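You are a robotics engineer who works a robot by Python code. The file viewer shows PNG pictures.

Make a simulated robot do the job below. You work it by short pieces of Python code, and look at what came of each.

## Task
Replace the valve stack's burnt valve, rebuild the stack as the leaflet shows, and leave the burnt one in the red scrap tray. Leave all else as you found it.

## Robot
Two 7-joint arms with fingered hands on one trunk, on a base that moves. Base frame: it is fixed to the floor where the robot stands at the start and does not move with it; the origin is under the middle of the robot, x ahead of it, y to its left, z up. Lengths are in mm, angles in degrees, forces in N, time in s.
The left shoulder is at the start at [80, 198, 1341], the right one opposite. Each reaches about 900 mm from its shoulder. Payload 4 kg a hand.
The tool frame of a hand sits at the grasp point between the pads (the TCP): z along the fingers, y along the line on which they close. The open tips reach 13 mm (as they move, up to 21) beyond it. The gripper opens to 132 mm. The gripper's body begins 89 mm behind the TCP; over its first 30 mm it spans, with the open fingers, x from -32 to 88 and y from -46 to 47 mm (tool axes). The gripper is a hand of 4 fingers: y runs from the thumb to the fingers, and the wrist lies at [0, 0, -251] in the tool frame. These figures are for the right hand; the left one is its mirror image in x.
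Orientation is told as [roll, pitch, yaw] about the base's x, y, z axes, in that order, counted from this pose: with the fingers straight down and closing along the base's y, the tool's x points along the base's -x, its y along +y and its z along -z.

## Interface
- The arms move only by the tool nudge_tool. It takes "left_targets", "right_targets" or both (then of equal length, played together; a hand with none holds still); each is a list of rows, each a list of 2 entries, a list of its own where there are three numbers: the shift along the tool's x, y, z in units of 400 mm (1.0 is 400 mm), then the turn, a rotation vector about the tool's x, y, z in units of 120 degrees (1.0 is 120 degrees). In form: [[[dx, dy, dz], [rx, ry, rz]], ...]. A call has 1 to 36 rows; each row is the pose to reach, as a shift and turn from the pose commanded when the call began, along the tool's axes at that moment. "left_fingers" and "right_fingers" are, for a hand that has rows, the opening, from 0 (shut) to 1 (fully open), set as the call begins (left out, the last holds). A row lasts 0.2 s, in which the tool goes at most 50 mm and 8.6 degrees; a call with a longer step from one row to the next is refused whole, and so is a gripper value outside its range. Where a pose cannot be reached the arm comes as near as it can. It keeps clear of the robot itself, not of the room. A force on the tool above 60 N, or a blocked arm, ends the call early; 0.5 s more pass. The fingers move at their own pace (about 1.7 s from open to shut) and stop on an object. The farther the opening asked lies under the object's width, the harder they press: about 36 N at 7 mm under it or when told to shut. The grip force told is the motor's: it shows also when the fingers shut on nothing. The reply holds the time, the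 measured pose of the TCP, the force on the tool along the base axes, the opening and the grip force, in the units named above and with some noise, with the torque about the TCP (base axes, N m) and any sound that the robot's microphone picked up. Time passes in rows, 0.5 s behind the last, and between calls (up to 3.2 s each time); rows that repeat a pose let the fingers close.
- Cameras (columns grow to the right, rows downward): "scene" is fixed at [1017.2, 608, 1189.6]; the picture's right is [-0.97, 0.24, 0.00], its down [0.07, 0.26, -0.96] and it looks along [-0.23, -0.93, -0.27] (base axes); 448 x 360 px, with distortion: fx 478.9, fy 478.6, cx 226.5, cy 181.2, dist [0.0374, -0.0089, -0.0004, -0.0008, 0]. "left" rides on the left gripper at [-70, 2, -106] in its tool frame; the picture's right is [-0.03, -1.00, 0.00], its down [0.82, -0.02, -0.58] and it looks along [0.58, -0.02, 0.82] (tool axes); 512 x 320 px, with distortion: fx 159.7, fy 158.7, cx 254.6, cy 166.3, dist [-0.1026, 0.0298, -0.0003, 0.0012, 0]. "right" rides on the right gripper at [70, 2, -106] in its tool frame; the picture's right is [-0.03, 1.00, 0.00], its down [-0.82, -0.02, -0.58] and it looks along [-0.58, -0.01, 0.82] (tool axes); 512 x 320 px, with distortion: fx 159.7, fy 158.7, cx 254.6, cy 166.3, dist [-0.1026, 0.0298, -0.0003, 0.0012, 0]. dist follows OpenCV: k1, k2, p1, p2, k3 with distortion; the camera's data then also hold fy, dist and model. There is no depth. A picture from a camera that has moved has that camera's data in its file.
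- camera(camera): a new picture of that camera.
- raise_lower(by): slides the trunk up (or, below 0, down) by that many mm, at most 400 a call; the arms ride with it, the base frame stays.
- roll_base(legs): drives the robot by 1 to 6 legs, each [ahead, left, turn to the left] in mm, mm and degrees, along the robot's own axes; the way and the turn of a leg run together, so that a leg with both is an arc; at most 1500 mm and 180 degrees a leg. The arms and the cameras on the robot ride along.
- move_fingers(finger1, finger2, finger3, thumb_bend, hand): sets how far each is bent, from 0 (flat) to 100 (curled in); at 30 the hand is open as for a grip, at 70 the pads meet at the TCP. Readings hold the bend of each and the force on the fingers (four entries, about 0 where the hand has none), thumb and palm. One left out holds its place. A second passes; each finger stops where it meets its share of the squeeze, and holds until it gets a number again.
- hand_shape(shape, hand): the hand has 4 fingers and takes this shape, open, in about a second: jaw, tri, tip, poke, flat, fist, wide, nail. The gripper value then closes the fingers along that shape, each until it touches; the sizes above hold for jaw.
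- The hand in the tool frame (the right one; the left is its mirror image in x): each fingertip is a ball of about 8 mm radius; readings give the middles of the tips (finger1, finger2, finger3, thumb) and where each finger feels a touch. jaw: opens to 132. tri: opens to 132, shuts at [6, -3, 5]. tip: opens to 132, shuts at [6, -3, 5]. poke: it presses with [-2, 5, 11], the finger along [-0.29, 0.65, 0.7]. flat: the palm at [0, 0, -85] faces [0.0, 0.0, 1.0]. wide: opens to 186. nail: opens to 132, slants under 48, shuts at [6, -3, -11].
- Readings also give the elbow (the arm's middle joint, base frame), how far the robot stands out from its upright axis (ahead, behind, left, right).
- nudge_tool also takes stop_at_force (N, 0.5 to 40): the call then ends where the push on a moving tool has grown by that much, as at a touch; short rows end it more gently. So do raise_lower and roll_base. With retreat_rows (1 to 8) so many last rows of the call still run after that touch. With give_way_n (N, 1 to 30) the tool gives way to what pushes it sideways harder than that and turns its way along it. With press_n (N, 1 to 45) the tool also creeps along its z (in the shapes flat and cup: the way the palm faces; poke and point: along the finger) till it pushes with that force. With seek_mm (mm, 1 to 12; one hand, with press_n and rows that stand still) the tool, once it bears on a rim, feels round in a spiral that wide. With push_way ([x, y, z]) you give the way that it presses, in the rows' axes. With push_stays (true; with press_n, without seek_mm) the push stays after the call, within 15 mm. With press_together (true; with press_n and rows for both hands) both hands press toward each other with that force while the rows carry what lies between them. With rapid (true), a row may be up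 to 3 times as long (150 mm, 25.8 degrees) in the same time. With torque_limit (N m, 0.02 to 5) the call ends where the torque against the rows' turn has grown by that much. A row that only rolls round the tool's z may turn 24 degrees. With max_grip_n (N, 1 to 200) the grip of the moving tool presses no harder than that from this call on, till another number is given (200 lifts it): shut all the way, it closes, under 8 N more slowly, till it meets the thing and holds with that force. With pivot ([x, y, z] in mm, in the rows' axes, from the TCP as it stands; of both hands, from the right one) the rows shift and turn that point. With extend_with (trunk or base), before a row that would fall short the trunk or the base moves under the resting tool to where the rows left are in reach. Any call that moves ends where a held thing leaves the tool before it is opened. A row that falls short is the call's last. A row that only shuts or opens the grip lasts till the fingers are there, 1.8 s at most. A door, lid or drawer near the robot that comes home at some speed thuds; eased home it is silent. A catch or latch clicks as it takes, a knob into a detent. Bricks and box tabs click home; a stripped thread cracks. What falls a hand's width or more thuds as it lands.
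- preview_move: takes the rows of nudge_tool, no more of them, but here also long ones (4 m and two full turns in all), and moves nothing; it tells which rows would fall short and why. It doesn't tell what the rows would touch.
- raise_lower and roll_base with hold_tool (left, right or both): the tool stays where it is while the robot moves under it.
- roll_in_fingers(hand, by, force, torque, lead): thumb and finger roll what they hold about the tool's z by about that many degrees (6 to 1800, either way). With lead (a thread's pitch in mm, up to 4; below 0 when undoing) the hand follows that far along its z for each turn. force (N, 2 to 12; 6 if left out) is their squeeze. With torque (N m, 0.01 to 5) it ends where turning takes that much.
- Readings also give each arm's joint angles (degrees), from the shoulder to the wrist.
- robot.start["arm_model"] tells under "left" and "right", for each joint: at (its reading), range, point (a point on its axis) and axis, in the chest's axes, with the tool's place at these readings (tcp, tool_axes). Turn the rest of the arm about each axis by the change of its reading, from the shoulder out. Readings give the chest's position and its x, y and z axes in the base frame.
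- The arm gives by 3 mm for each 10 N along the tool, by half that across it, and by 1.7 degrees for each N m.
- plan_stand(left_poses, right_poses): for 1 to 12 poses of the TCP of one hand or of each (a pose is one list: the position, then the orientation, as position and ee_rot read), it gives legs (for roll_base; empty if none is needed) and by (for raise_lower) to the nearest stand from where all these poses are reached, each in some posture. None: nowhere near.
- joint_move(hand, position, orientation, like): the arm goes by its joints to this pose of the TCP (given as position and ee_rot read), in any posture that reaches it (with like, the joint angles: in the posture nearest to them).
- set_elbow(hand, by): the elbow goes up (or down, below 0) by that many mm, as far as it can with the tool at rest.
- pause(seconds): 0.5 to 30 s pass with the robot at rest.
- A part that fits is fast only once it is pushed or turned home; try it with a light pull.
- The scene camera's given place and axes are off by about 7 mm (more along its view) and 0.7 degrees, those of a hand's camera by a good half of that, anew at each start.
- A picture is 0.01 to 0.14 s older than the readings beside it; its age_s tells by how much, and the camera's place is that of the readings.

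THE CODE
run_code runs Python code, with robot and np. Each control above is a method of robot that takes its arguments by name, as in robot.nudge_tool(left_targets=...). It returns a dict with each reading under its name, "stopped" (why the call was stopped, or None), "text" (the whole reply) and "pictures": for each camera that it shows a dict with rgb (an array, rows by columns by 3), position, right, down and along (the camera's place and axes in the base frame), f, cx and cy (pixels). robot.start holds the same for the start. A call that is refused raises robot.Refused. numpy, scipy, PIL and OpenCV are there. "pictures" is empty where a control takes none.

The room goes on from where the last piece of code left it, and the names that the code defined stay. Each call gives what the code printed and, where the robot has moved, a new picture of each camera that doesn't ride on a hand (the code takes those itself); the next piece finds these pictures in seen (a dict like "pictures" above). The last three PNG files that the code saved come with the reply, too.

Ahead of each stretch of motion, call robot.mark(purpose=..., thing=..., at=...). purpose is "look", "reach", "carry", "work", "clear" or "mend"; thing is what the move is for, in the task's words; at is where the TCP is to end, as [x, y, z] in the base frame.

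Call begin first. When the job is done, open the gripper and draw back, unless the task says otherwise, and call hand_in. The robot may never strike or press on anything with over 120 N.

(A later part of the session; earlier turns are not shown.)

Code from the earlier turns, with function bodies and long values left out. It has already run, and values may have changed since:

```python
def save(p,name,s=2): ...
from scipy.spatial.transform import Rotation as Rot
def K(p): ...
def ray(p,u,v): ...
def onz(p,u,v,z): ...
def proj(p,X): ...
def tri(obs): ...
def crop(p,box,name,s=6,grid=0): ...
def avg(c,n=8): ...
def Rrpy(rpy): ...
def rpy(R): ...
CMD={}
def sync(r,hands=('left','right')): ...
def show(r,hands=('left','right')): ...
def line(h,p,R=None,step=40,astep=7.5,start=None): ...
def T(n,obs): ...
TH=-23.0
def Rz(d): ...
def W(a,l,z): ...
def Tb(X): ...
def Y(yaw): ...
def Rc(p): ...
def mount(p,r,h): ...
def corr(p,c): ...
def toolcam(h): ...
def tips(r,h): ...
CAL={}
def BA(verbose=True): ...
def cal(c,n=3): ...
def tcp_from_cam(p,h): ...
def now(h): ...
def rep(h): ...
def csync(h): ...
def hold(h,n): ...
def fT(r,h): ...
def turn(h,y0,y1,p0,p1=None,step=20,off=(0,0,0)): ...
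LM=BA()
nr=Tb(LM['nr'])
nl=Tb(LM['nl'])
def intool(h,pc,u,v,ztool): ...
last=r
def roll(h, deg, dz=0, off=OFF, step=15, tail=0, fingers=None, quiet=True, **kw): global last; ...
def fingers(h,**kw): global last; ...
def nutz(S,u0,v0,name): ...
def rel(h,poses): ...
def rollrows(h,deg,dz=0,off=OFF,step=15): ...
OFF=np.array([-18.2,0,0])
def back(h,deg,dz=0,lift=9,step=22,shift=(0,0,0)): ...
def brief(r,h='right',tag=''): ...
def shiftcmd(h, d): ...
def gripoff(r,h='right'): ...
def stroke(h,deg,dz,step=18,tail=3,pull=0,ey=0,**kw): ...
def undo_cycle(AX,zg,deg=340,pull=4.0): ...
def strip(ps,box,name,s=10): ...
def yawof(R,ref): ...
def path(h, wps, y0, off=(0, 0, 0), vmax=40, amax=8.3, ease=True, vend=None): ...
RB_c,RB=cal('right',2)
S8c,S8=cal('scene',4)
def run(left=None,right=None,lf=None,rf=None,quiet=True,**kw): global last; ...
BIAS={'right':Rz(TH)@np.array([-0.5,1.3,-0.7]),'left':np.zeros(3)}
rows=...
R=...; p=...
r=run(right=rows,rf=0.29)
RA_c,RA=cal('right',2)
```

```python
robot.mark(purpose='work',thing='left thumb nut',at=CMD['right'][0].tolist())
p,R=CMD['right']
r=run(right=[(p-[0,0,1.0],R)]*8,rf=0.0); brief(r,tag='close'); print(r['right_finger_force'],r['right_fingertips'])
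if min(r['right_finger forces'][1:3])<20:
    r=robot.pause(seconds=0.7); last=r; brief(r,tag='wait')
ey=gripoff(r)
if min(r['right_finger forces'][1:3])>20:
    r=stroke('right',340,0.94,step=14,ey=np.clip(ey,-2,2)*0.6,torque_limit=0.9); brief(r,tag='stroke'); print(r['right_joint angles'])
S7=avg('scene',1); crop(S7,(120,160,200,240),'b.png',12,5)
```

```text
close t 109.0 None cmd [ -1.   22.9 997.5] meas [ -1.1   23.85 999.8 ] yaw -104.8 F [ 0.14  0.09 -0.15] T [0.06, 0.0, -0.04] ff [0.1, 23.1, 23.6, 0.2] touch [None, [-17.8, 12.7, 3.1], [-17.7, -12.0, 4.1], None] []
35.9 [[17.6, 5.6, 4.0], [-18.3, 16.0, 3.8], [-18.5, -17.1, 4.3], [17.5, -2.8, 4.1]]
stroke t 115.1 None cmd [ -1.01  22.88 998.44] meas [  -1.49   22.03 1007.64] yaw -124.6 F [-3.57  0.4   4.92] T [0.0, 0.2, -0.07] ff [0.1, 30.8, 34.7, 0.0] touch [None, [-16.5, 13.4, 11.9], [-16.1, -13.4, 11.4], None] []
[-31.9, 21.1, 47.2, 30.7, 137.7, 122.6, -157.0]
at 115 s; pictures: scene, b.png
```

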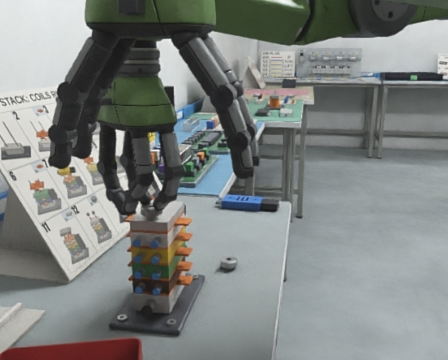

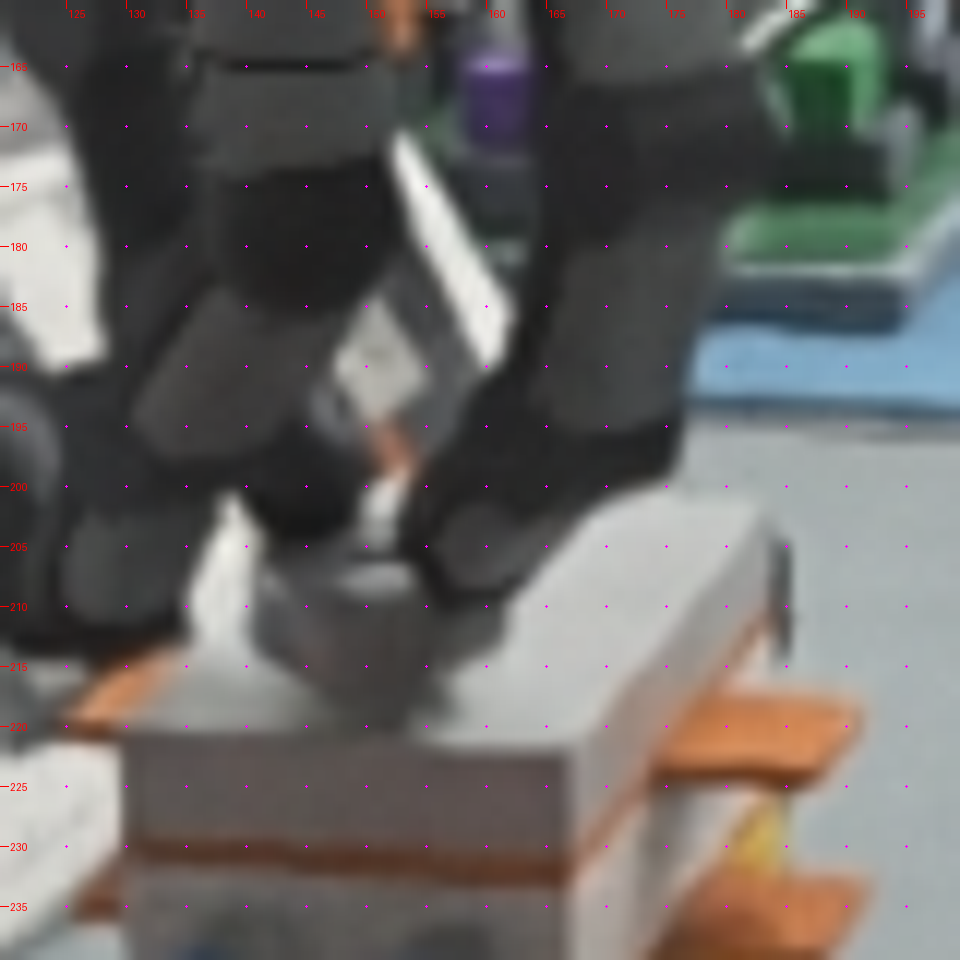

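```python
print(last['text'])
print(rep('left'),Tb(CMD['left'][0]))
save(avg('scene',2),'s.png',3); save(avg('left',2),'l.png',2); RA_c,RA=cal('right',2); crop(RA,(155,95,345,235),'a.png',5,10)
```

```text
t: 115.1
left_position: [976.3, 221.0, 1105.0]
left_ee_rot: [0.1, 0.0, -114.1]
left_contact_force: [-1.3, 0.7, 0.3]
left_mean force: [0.28, -0.1, 0.19]
left_ft_torque: [0.02, 0.02, -0.01]
left_width: 131.9
left_finger_force: 0.0
left_shape: jaw
left_bend: [30.0, 30.0, 30.0, 30.0]
left_finger forces: [0.0, 0.1, 0.0, 0.0, 0.1, 0.1]
left_fingertips: [[-18.2, 73.6, 5.9], [18.8, 74.8, 5.5], [18.4, -74.1, 5.4], [-18.3, -74.1, 5.1]]
left_joint angles: [7.0, -25.0, 90.3, 53.2, 74.8, -164.6, 67.9]
left_elbow: [699.6, 304.1, 1242.7]
right_position: [979.7, 46.2, 1007.6]
right_ee_rot: [-0.1, 0.0, -147.6]
right_contact_force: [-3.3, 2.1, 5.2]
right_mean force: [-3.13, 1.76, 4.92]
right_ft_torque: [0.0, 0.2, -0.07]
right_width: 4.3
right_finger_force: 36.0
right_shape: tip
right_bend: [71.0, 67.0, 67.0, 72.0]
right_finger forces: [0.1, 30.8, 34.7, 0.0, 0.1, 0.0]
right_fingertips: [[17.6, 5.6, 4.0], [-17.9, 13.5, 4.6], [-17.7, -13.5, 3.8], [17.7, -2.8, 3.3]]
right_touch: [-, [-16.5, 13.4, 11.9], [-16.1, -13.4, 11.4], -]
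right_joint angles: [-31.9, 21.1, 47.2, 30.7, 137.7, 122.6, -157.0]
right_elbow: [673.4, 4.9, 1247.8]
right joints allow a turn about the tool's z of: [340.0, -20.0]
trunk travel left (down, up): [-842.0, -3.0]
robot x, y, heading: [457.1, 183.3, -24.2]
stands out: [600.0, 275.0, 300.0, 290.0]
chest position: [455.8, 185.3, 1434.3]
chest axes: [[0.9131, -0.4077, -0.0011], [0.4077, 0.9131, -0.0009], [0.0013, 0.0004, 1.0]]
(array([ -66.87,  197.85, 1105.61]), array([  0.11,   0.1 , -91.16])) [ -65.66  198.63 1102.82]
at 115 s; pictures: s.png, l.png, a.png
```

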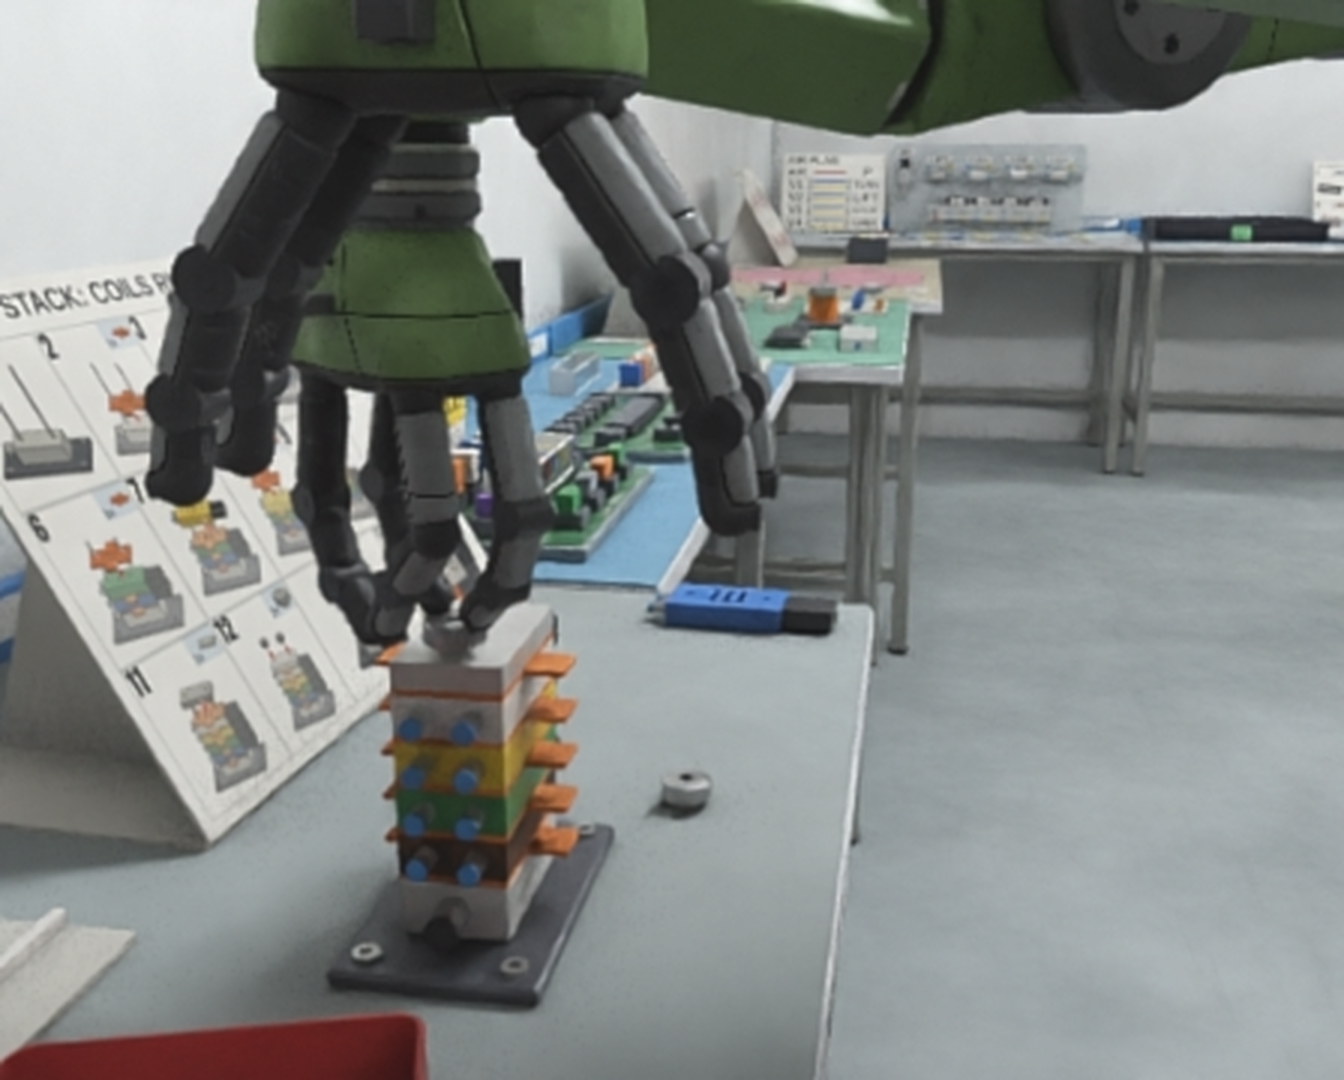

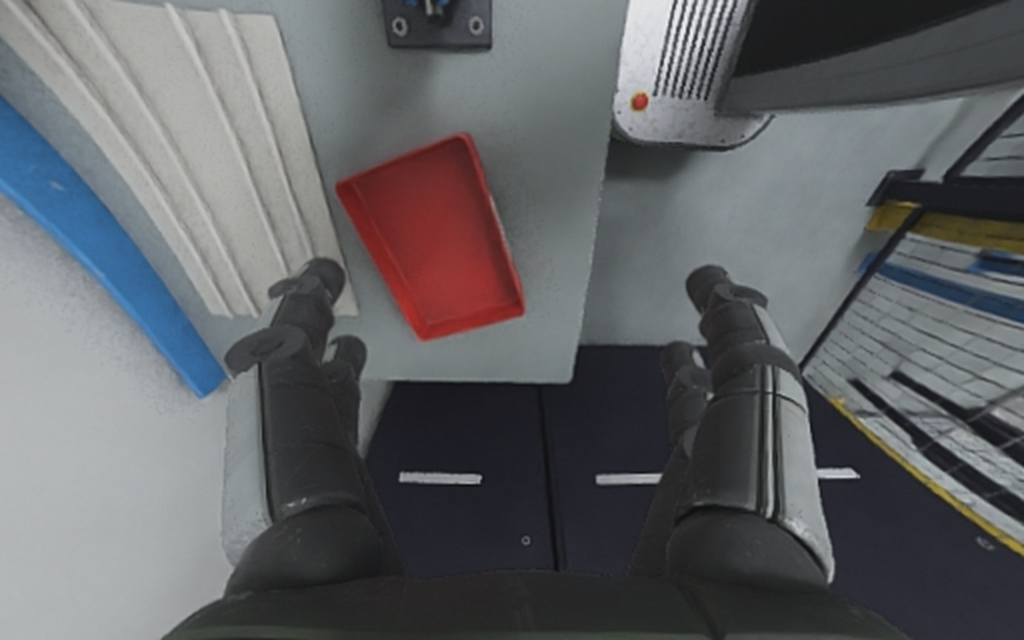

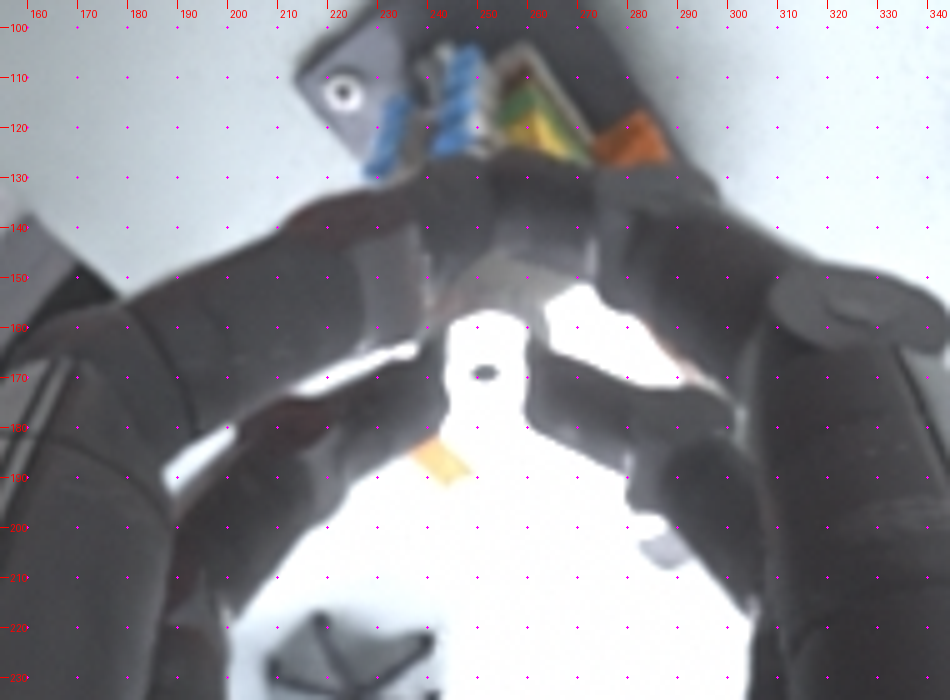

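```python
robot.mark(purpose='mend',thing='left thumb nut',at=(W(-1,22.9,997)-Y(-100)@OFF).tolist())
r=fingers('right',finger2=59,finger3=59); brief(r,tag='open'); print(r['chest position'],rep('left'))
AXL=W(-1.0,22.9,0)
c=CMD['right'][0]+CMD['right'][1]@OFF
r=back('right',-333,dz=0,lift=4,shift=[AXL[0]-c[0],AXL[1]-c[1],0]); brief(r,tag='back'); print(r['chest position'],rep('left'),r['right_joint angles'],Tb(r['right_position']))
RA_c,RA=cal('right',2); crop(RA,(205,125,300,215),'a.png',10,5)
S7=avg('scene',2); crop(S7,(120,160,200,240),'b.png',12,5)
```

```text
open t 116.8 None cmd [ -1.01  22.88 998.44] meas [  -0.43   23.08 1002.36] yaw -124.8 F [-0.58  0.07  1.24] T [-0.01, -0.01, -0.01] ff [0.0, 0.0, 0.1, 0.1] touch None []
[456.3, 184.3, 1432.6] (array([ -66.41,  197.95, 1105.41]), array([  0.08,   0.09, -91.16]))
back t 121.0 None cmd [ -1.    22.9  998.44] meas [  -0.2    22.41 1001.62] yaw -97.5 F [-0.33  0.51  0.  ] T [-0.02, 0.0, -0.03] ff [0.0, 0.1, 0.1, 0.1] touch None []
[456.4, 184.2, 1432.6] (array([ -65.86,  197.59, 1106.61]), array([  0.06,   0.17, -90.94])) [-32.5, 34.7, 5.2, 69.0, 126.7, 139.6, 165.6] [   1.29   41.5  1002.3 ]
at 121 s; pictures: scene, a.png, b.png
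```

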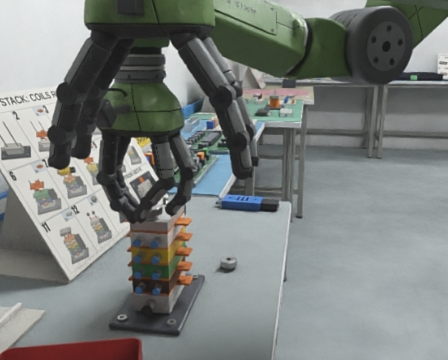

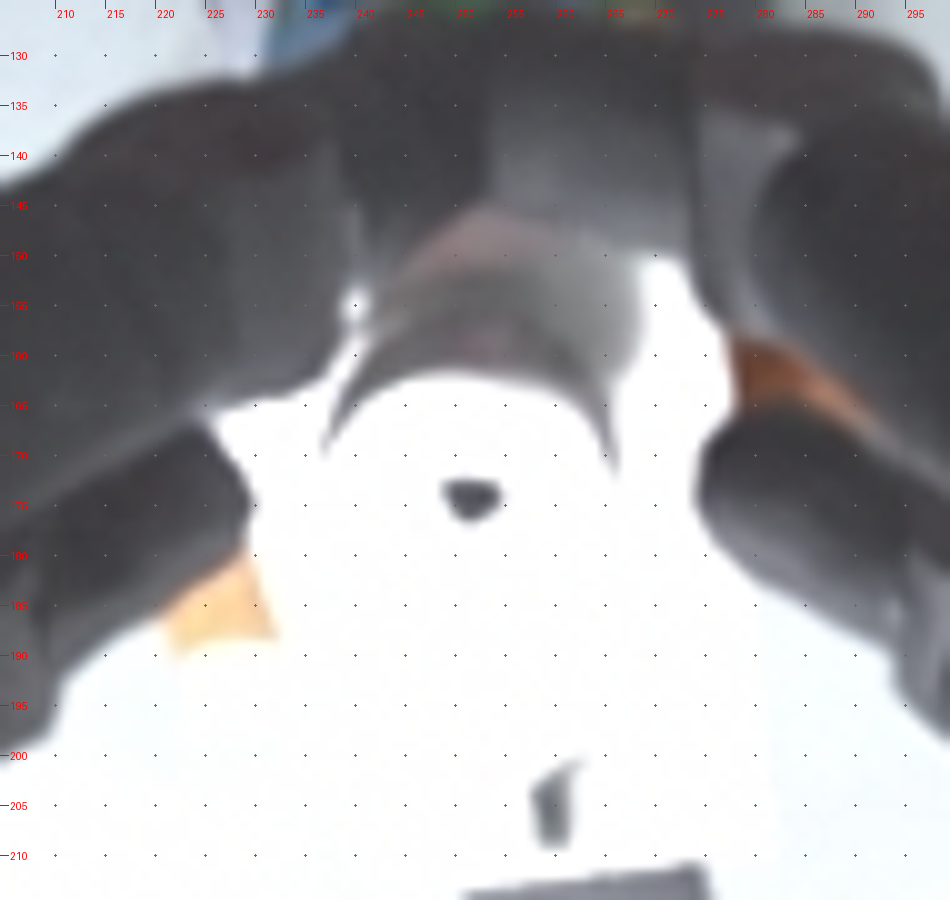

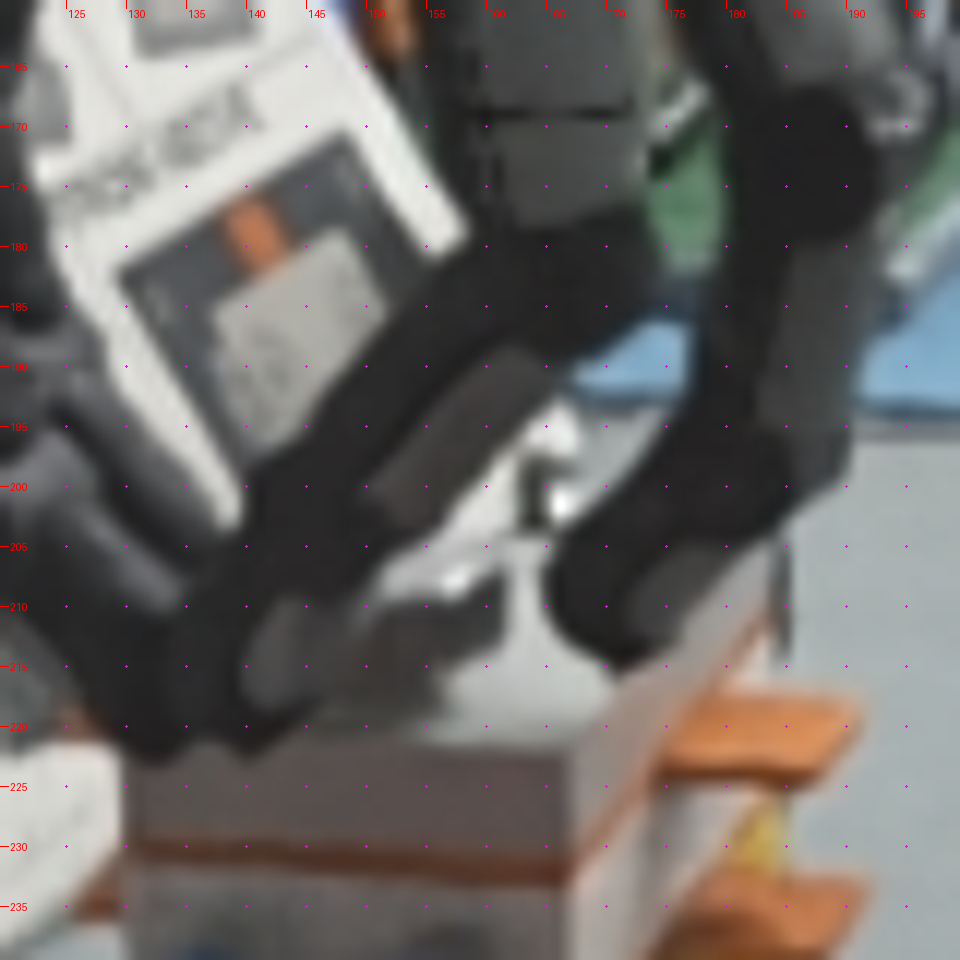

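```python
BIAS={'right':np.zeros(3),'left':np.zeros(3)}
def meas(h,r=None):
    r=r or last; return (np.array(r[h+'_position'])+now(h)[0])/2
def relabel(h,g=(.5,.5,.7)):
    p,R=CMD[h]; e=meas(h)-p; CMD[h]=(p+e*np.array(g),R); return e@Rz(TH)
print(relabel('right',(0.7,0.7,1)),Tb(CMD['right'][0]+CMD['right'][1]@OFF))
robot.mark(purpose='work',thing='left thumb nut',at=(CMD['right'][0]-[0,0,3.3]).tolist())
p,R=CMD['right']; c=p+R@OFF; AXL=c.copy(); zg=c[2]-3.3
r=run(right=[(p-[0,0,3.3],R)])
r=fingers('right',finger2=75,finger3=75); brief(r,tag='close'); ey=gripoff(r)
r=stroke('right',333,0.93,pull=4,ey=np.clip(ey,-2,2)*0.6,torque_limit=0.9); brief(r,tag='stroke'); zg+=.93
SS=[avg('scene',1)]
def undo_cycle(AX,zg,deg=333,pull=4.0,lift=4):
    h='right'
    fingers(h,finger2=59,finger3=59)
    c=CMD[h][0]+CMD[h][1]@OFF; d=np.array([AX[0]-c[0],AX[1]-c[1],0])
    r=back(h,-deg,dz=zg-c[2],shift=d,lift=lift)
    e=relabel(h,(0,0,.7)); print('err',e)
    if abs(e[2])>2:
        p,R=CMD[h]; run(right=[(np.array([p[0],p[1],zg]),R)])
    r=fingers(h,finger2=75,finger3=75); ey=gripoff(r)
    if min(r['right_finger forces'][1:3])<3: print('weak grip',r['right_finger forces'])
    r=stroke(h,deg,deg/360,pull=pull,ey=np.clip(ey,-2.5,2.5)*0.6,torque_limit=0.9); brief(r,tag='ey %.1f'%ey)
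    return r
if not r['stopped'] and fT(r,'right')[2]<-1.3:
    r=undo_cycle(AXL,zg); zg+=.93; SS.append(avg('scene',1))
strip(SS,(125,185,175,235),'b.png')
```

```text
[0.2  0.05 3.57] [  -0.86   22.94 1002.01]
close t 122.4 None cmd [ -0.86  22.94 998.71] meas [ -1.85  23.57 998.61] yaw -97.5 F [-0.17 -0.07 -0.05] T [0.06, -0.02, -0.01] ff [0.0, 10.1, 10.0, 0.0] touch [None, [-19.1, 12.4, 5.4], [-17.3, -11.4, 4.5], None] []
stroke t 127.3 None cmd [  -0.86   22.93 1003.64] meas [  -0.88   22.63 1000.41] yaw -124.7 F [-0.03  1.02 -6.73] T [0.08, -0.11, -0.02] ff [0.0, 9.4, 10.2, 0.0] touch [None, [-18.1, 12.2, 5.4], [-17.9, -13.8, 5.2], None] []
err [-0.8   1.5   1.36]
ey 0.4 t 138.2 None cmd [  -0.82   23.04 1005.52] meas [  -0.67   23.51 1001.77] yaw -124.4 F [ 0.33  3.04 -3.36] T [0.01, -0.08, -0.09] ff [0.0, 9.3, 11.2, 0.0] touch [None, [-17.9, 12.4, 3.9], [-17.9, -13.0, 5.2], None] []
at 138 s; pictures: scene, b.png
```

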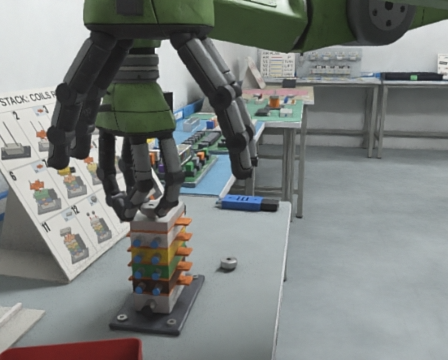

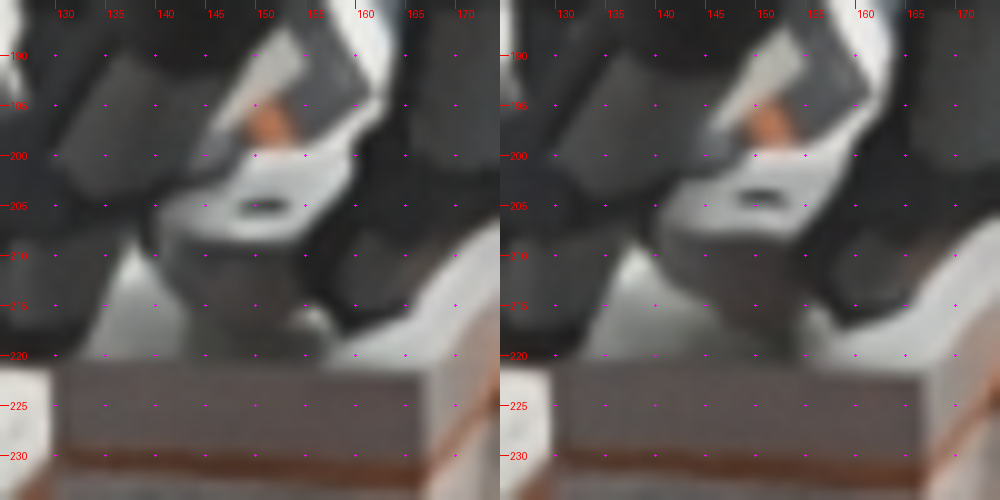

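```python
SS=[]
for k in range(3):
    r=undo_cycle(AXL,zg); zg+=.93; SS.append(avg('scene',1))
    if r['stopped'] or fT(r,'right')[2]>-1.3: break
strip(SS,(125,185,175,235),'b.png')
```

```text
err [-1.87  0.09 -0.66]
ey 1.3 t 149.4 None cmd [  -0.73   23.27 1005.03] meas [  -1.12   24.05 1002.14] yaw -124.7 F [-2.07 -0.21 -7.31] T [0.04, -0.1, -0.06] ff [0.1, 8.2, 9.5, 0.1] touch [None, [-17.8, 12.3, 4.0], [-18.1, -13.1, 5.2], None] []
err [-2.15  2.4  -0.25]
ey 0.4 t 160.6 None cmd [  -0.82   23.04 1006.25] meas [  -2.96   22.29 1006.54] yaw -124.9 F [-0.22 -0.31  0.05] T [0.01, 0.0, 0.0] ff [0.1, 10.9, 10.8, 0.0] touch [None, [-18.5, 11.3, 4.5], [-18.1, -13.0, 5.1], None] []
at 161 s; pictures: scene, b.png
```

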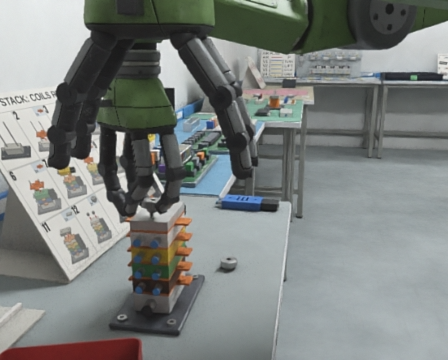

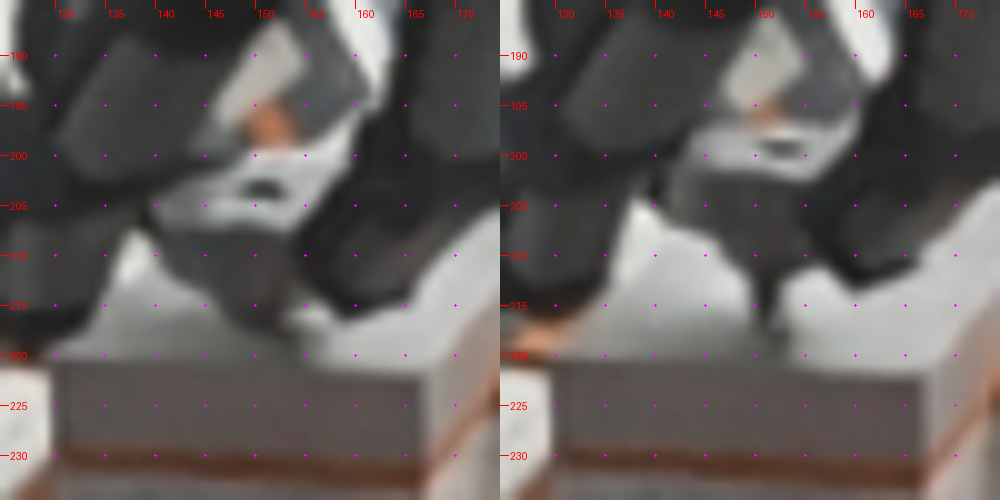

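```python
robot.mark(purpose='carry',thing='left thumb nut',at=(W(-75,-181,866)-Y(90)@OFF).tolist())
rows=path('right',[(-1,23,1022,234),(-8,10,1032,218),(-62,-140,1015,140),(-75,-181,935,103),(-75,-181,876,90)],235,OFF,vmax=35)
print(len(rows),robot.preview_move(right_targets=rel('right',rows))['text'])
r=run(right=rows); brief(r,tag='over'); print(relabel('right'))
p,R=CMD['right']; tgt=W(-75,-181,860)-R@OFF
r=run(right=line('right',tgt,step=2),stop_at_force=2.5); brief(r,tag='down')
RB_c,RB=cal('right',2); crop(RB,(205,125,300,235),'a.png',8,5)
S8c,S8=cal('scene',4); crop(S8,(120,180,200,235),'b.png',14,5)
```

```text
20 every row is in reach
right fingertips at the last pose, as now bent (base frame): [[798.0, -154.0, 871.0], [801.0, -116.0, 870.0], [835.0, -130.0, 870.0], [806.0, -157.0, 872.0]]
over t 165.8 None cmd [ -75. -181.  876.] meas [ -74.5  -178.15  873.39] yaw 90.2 F [-0.29 -1.1  -0.1 ] T [0.01, -0.03, -0.01] ff [0.1, 10.8, 10.7, 0.0] touch [None, [-19.3, 11.7, 5.4], [-18.3, -13.3, 4.5], None] []
[ 0.44  2.94 -2.57]
down t 167.9 stopped in row 8 (right hand): the force on the tool changed by as much as was asked; the commanded pose now lies on the row's line, as far along as the tool got cmd [ -74.92 -180.46  865.24] meas [ -74.74 -181.59  865.29] yaw 90.2 F [-0.04 -0.67  0.4 ] T [-0.01, 0.0, 0.0] ff [0.0, 11.2, 11.2, 0.0] touch [None, [-18.9, 11.8, 5.2], [-18.2, -13.3, 4.8], None] []
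at 168 s; pictures: scene, a.png, b.png
```

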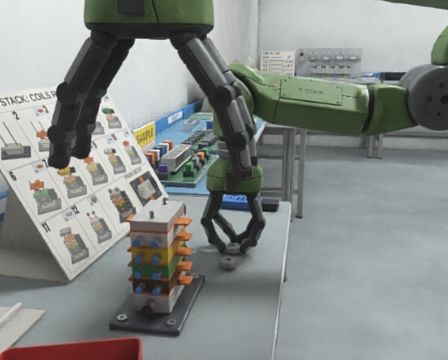

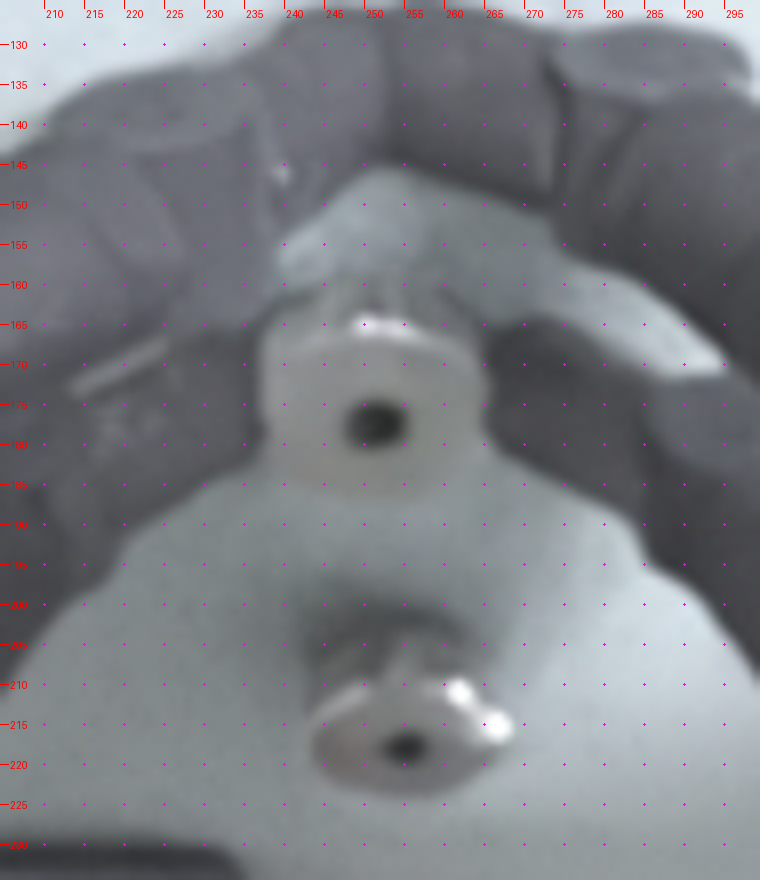

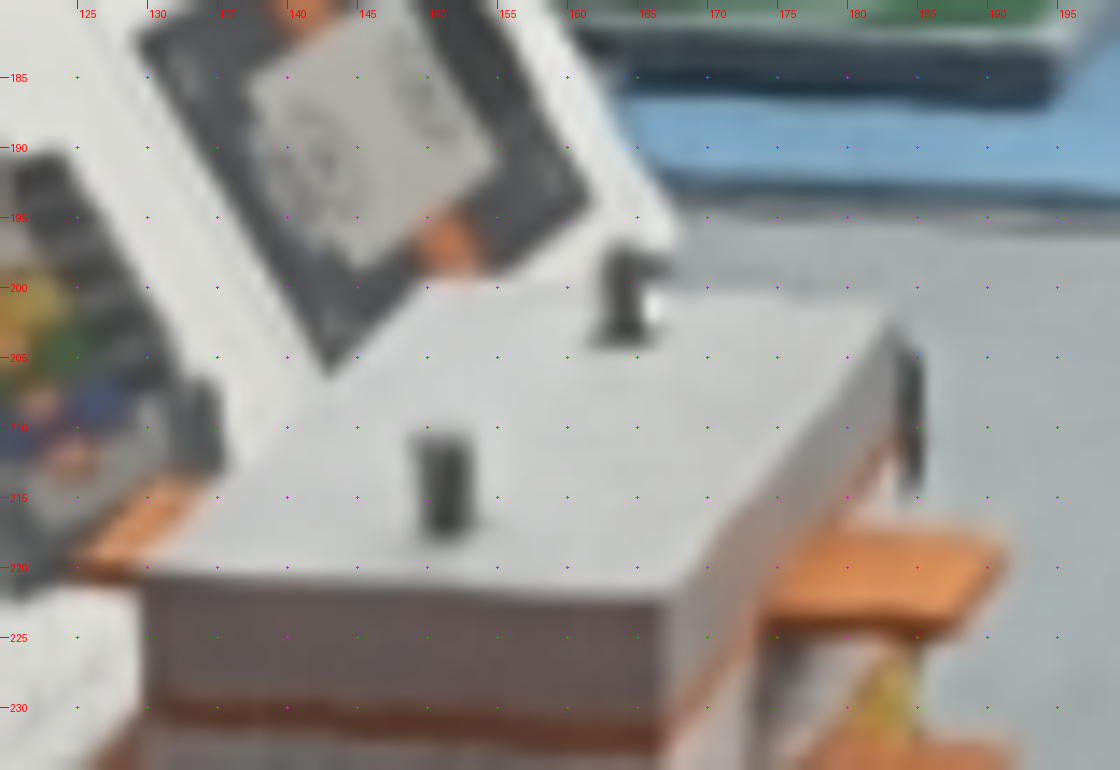

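```python
NUT2=dict(pos=(-74.9,-181,865.3),px=(251.6,177.6))
def onplane(p,u,v,ax,val):
    o,d=ray(p,u,v); o=Tb(o); d=d@Rz(TH); return o+d*(val-o[ax])/d[ax]
S9c,S9=cal('scene',10)
im=S9['rgb'].astype(float)
crop(S9,(122,212,197,318),'b.png',12,5)
for u in (132.5,146,164):
    print('col',u)
    for v in range(218,315):
        uu=int(round(u+(v-220)*0.02 if u<140 else u)); c=im[v,uu]
        if u==146: print(v,c.astype(int),round(onplane(S9c,uu,v,1,37.7)[2],1))
```

```text
col 132.5
col 146
218 [194 196 193] 986.4
219 [192 194 191] 985.1
220 [191 192 189] 983.8
221 [145 143 140] 982.5
222 [97 90 88] 981.2
223 [95 85 82] 979.9
224 [97 86 83] 978.6
225 [98 86 84] 977.3
226 [97 86 84] 976.0
227 [95 84 82] 974.6
228 [95 84 81] 973.3
229 [100  84  79] 972.0
230 [97 72 61] 970.7
231 [89 57 44] 969.4
232 [89 63 52] 968.0
233 [112  96  91] 966.7
234 [105  98  96] 965.4
235 [100  95  94] 964.1
236 [95 91 89] 962.7
237 [94 90 88] 961.4
238 [94 89 87] 960.1
239 [91 86 84] 958.7
240 [89 83 82] 957.4
241 [87 80 80] 956.1
242 [83 76 75] 954.7
243 [83 75 74] 953.4
244 [84 74 72] 952.0
245 [85 69 65] 950.7
246 [72 50 41] 949.3
247 [68 42 25] 948.0
248 [78 53 28] 946.6
249 [86 65 32] 945.3
250 [87 68 31] 943.9
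251 [86 68 30] 942.6
252 [81 65 27] 941.2
253 [80 65 28] 939.9
254 [82 66 29] 938.5
255 [81 65 28] 937.2
256 [82 66 28] 935.8
257 [84 66 28] 934.4
258 [86 67 29] 933.1
259 [86 67 30] 931.7
260 [85 64 30] 930.3
261 [81 56 27] 929.0
262 [77 50 27] 927.6
263 [70 50 31] 926.2
264 [52 49 30] 924.8
265 [40 53 34] 923.5
266 [37 57 38] 922.1
267 [36 57 38] 920.7
268 [36 56 38] 919.3
269 [37 56 38] 917.9
270 [37 55 38] 916.5
271 [36 55 38] 915.2
272 [36 55 38] 913.8
273 [35 55 38] 912.4
274 [36 54 37] 911.0
275 [39 52 35] 909.6
276 [48 48 32] 908.2
277 [64 48 34] 906.8
278 [70 47 34] 905.4
279 [56 36 27] 904.0
280 [41 28 23] 902.6
281 [34 27 25] 901.2
282 [31 27 26] 899.8
283 [30 26 26] 898.4
284 [30 27 26] 897.0
285 [35 31 30] 895.6
286 [34 30 29] 894.2
287 [33 28 26] 892.8
288 [33 28 26] 891.3
289 [35 28 26] 889.9
290 [37 27 24] 888.5
291 [45 30 24] 887.1
292 [58 38 31] 885.7
293 [63 45 39] 884.2
294 [78 67 63] 882.8
295 [82 77 75] 881.4
296 [79 77 75] 880.0
297 [77 75 73] 878.5
298 [75 73 71] 877.1
299 [73 71 69] 875.7
300 [66 64 63] 874.2
301 [60 58 57] 872.8
302 [59 56 55] 871.4
303 [60 56 55] 869.9
304 [56 52 51] 868.5
305 [42 40 39] 867.0
306 [32 30 30] 865.6
307 [32 31 32] 864.1
308 [32 31 32] 862.7
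309 [33 32 32] 861.2
310 [34 33 33] 859.8
311 [34 33 33] 858.3
312 [34 33 33] 856.9
313 [34 32 33] 855.4
314 [33 31 32] 854.0
col 164
at 168 s; pictures: b.png
```

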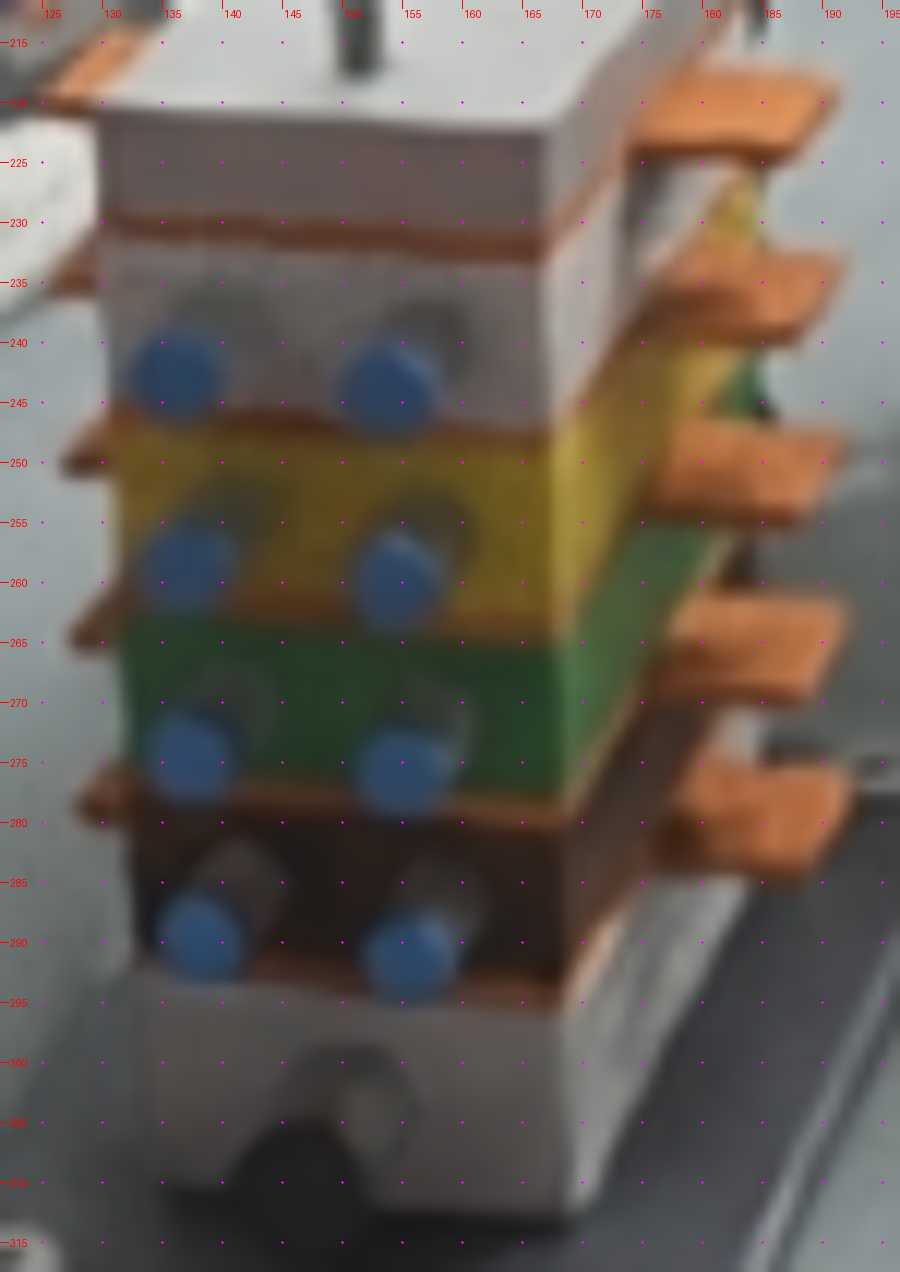

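```python
YS=89.45; SC=np.array([-1.6,-4.4])
robot.mark(purpose='reach',thing='green valve with the parts above it',at=W(*SC,922.5).tolist())
c=Tb(CMD['right'][0])
rows=hold('right',2)+path('right',[(c[0],c[1]+1,905,90),(-45,-140,1000,90),(-4,-40,1020,YS),(*SC,990,YS)],90,vmax=42)
print(len(rows),robot.preview_move(right_targets=rel('right',rows))['text'])
r=run(right=rows,rf=0.74); print(r['stopped'],relabel('right'),r['right_fingertips'],r['right_joint angles'],rep('right'))
R10c,R10=cal('right',3); crop(R10,(175,70,325,220),'a.png',7,5)
print(proj(R10c,[W(nr[0],nr[1],991),W(nl[0],nl[1],991),LM['pFL'],LM['pBL'],LM['tFL'],LM['tFR']]))
save(avg('scene',2),'s.png',2)
```

```text
12 every row is in reach
right fingertips at the last pose, as now bent (base frame): [[940.0, -4.0, 989.0], [944.0, 34.0, 988.0], [977.0, 20.0, 988.0], [948.0, -7.0, 990.0]]
None [-2.95 -0.52  1.15] [[17.8, 57.7, 5.3], [-17.9, 57.3, 4.8], [-17.9, -57.1, 4.4], [18.5, -57.3, 4.6]] [-28.5, 21.0, 22.9, 65.0, 126.5, 139.4, -25.7] (array([ -5.33,  -4.65, 991.2 ]), array([ 0.07, -0.09, 89.78]))
[[243.05 125.04]
 [247.49 186.  ]
 [273.09 189.71]
 [223.87 190.16]
 [292.58 157.04]
 [295.48 135.22]]
at 173 s; pictures: scene, a.png, s.png
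```

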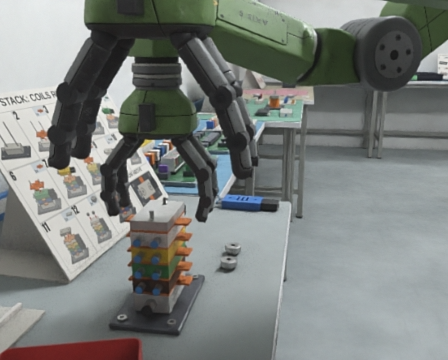

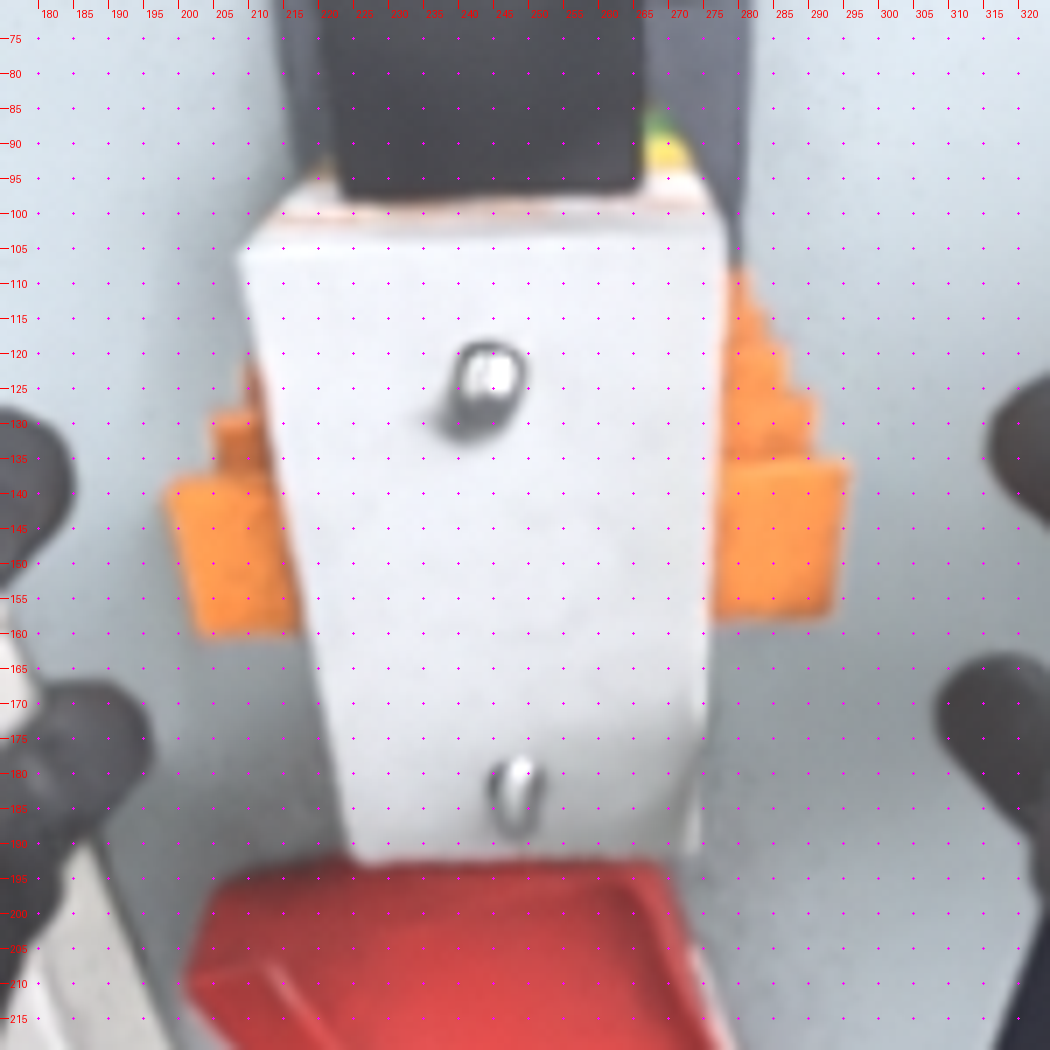

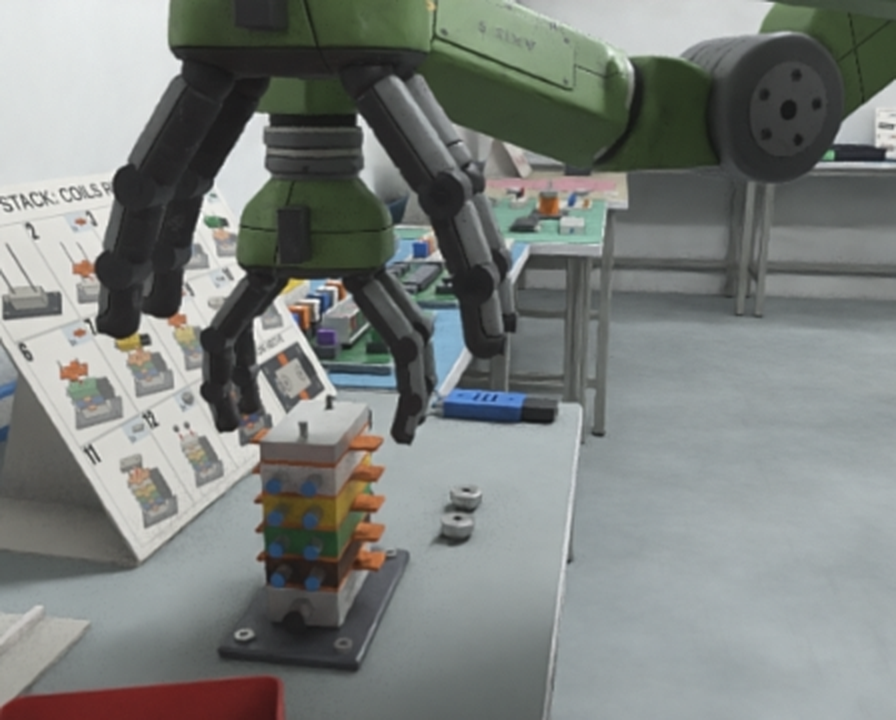

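```python
def TC(h='right'): return corr(toolcam(h),CAL[h])
def tz(u,v,z,h='right'): return onz(TC(h),u,v,z)
for zt in (19.7,20.7,21.7):
    q=np.array([tz(*uv,zt) for uv in [(296,136),(293.2,157.7),(203,160.8),(197.8,139)]]); print(zt,q[:,:2].ravel(),q.mean(0))
q=np.array([tz(*uv,8.7) for uv in [(208.3,106),(278.3,103.5),(274,192),(224.5,193)]]); print(q[:,:2].ravel(),q.mean(0))
print(tz(244.7,125.5,0.2),tz(248,186.5,0.2))
crop(R10,(230,110,260,140),'a.png',24,5); crop(R10,(233,170,263,200),'b.png',24,5)
print(Tb(CMD['right'][0]))
```

```text
19.7 [  9.62  38.66 -12.25  38.56 -12.99 -45.62   9.66 -45.34] [-1.49 -3.43 19.7 ]
20.7 [  9.16  38.93 -12.89  38.83 -13.64 -46.03   9.19 -45.75] [-2.05 -3.5  20.7 ]
21.7 [  8.69  39.2  -13.54  39.1  -14.29 -46.44   8.73 -46.16] [-2.6  -3.57 21.7 ]
[ 39.73 -27.73  39.63  20.81 -44.97  21.04 -44.9  -28.02] [-2.63 -3.48  8.7 ]
[27.55 -2.61  0.2 ] [-28.92  -3.44   0.2 ]
[ -3.08  -4.66 990.81]
at 173 s; pictures: a.png, b.png
```

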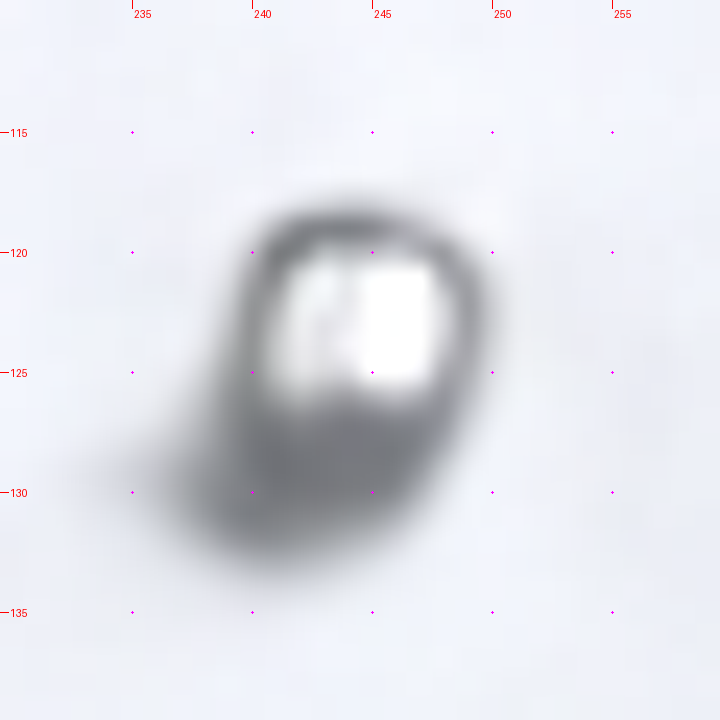

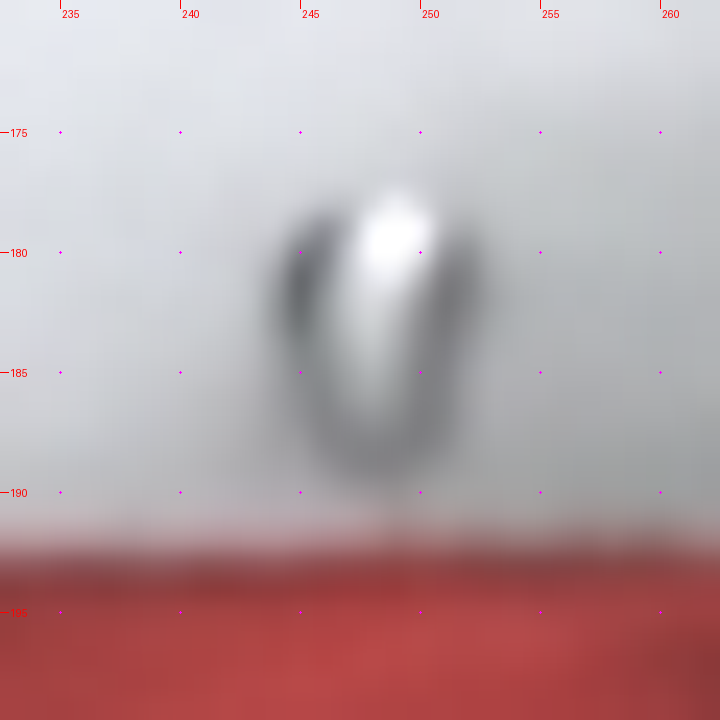

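```python
c=Tb(CMD['right'][0]); g=c+[3.45,1.5,0]
rows=path('right',[(g[0],g[1],975,YS),(g[0],g[1],923,YS)],90,vmax=22)
r=run(right=rows,stop_at_force=6); print(r['stopped'],Tb(CMD['right'][0]),Tb(meas('right')),rep('right'),fT(r,'right'))
R11c,R11=cal('right',3); save(R11,'a.png',3)
S11=avg('scene',4); crop(S11,(90,160,225,320),'b.png',7,5)
```

```text
None [  0.37  -3.16 923.  ] [  1.7   -3.04 925.09] (array([  2.  ,  -4.29, 924.88]), array([-0.03,  0.01, 89.61])) [-0.12  0.28 -0.5 ]
at 176 s; pictures: scene, a.png, b.png
```

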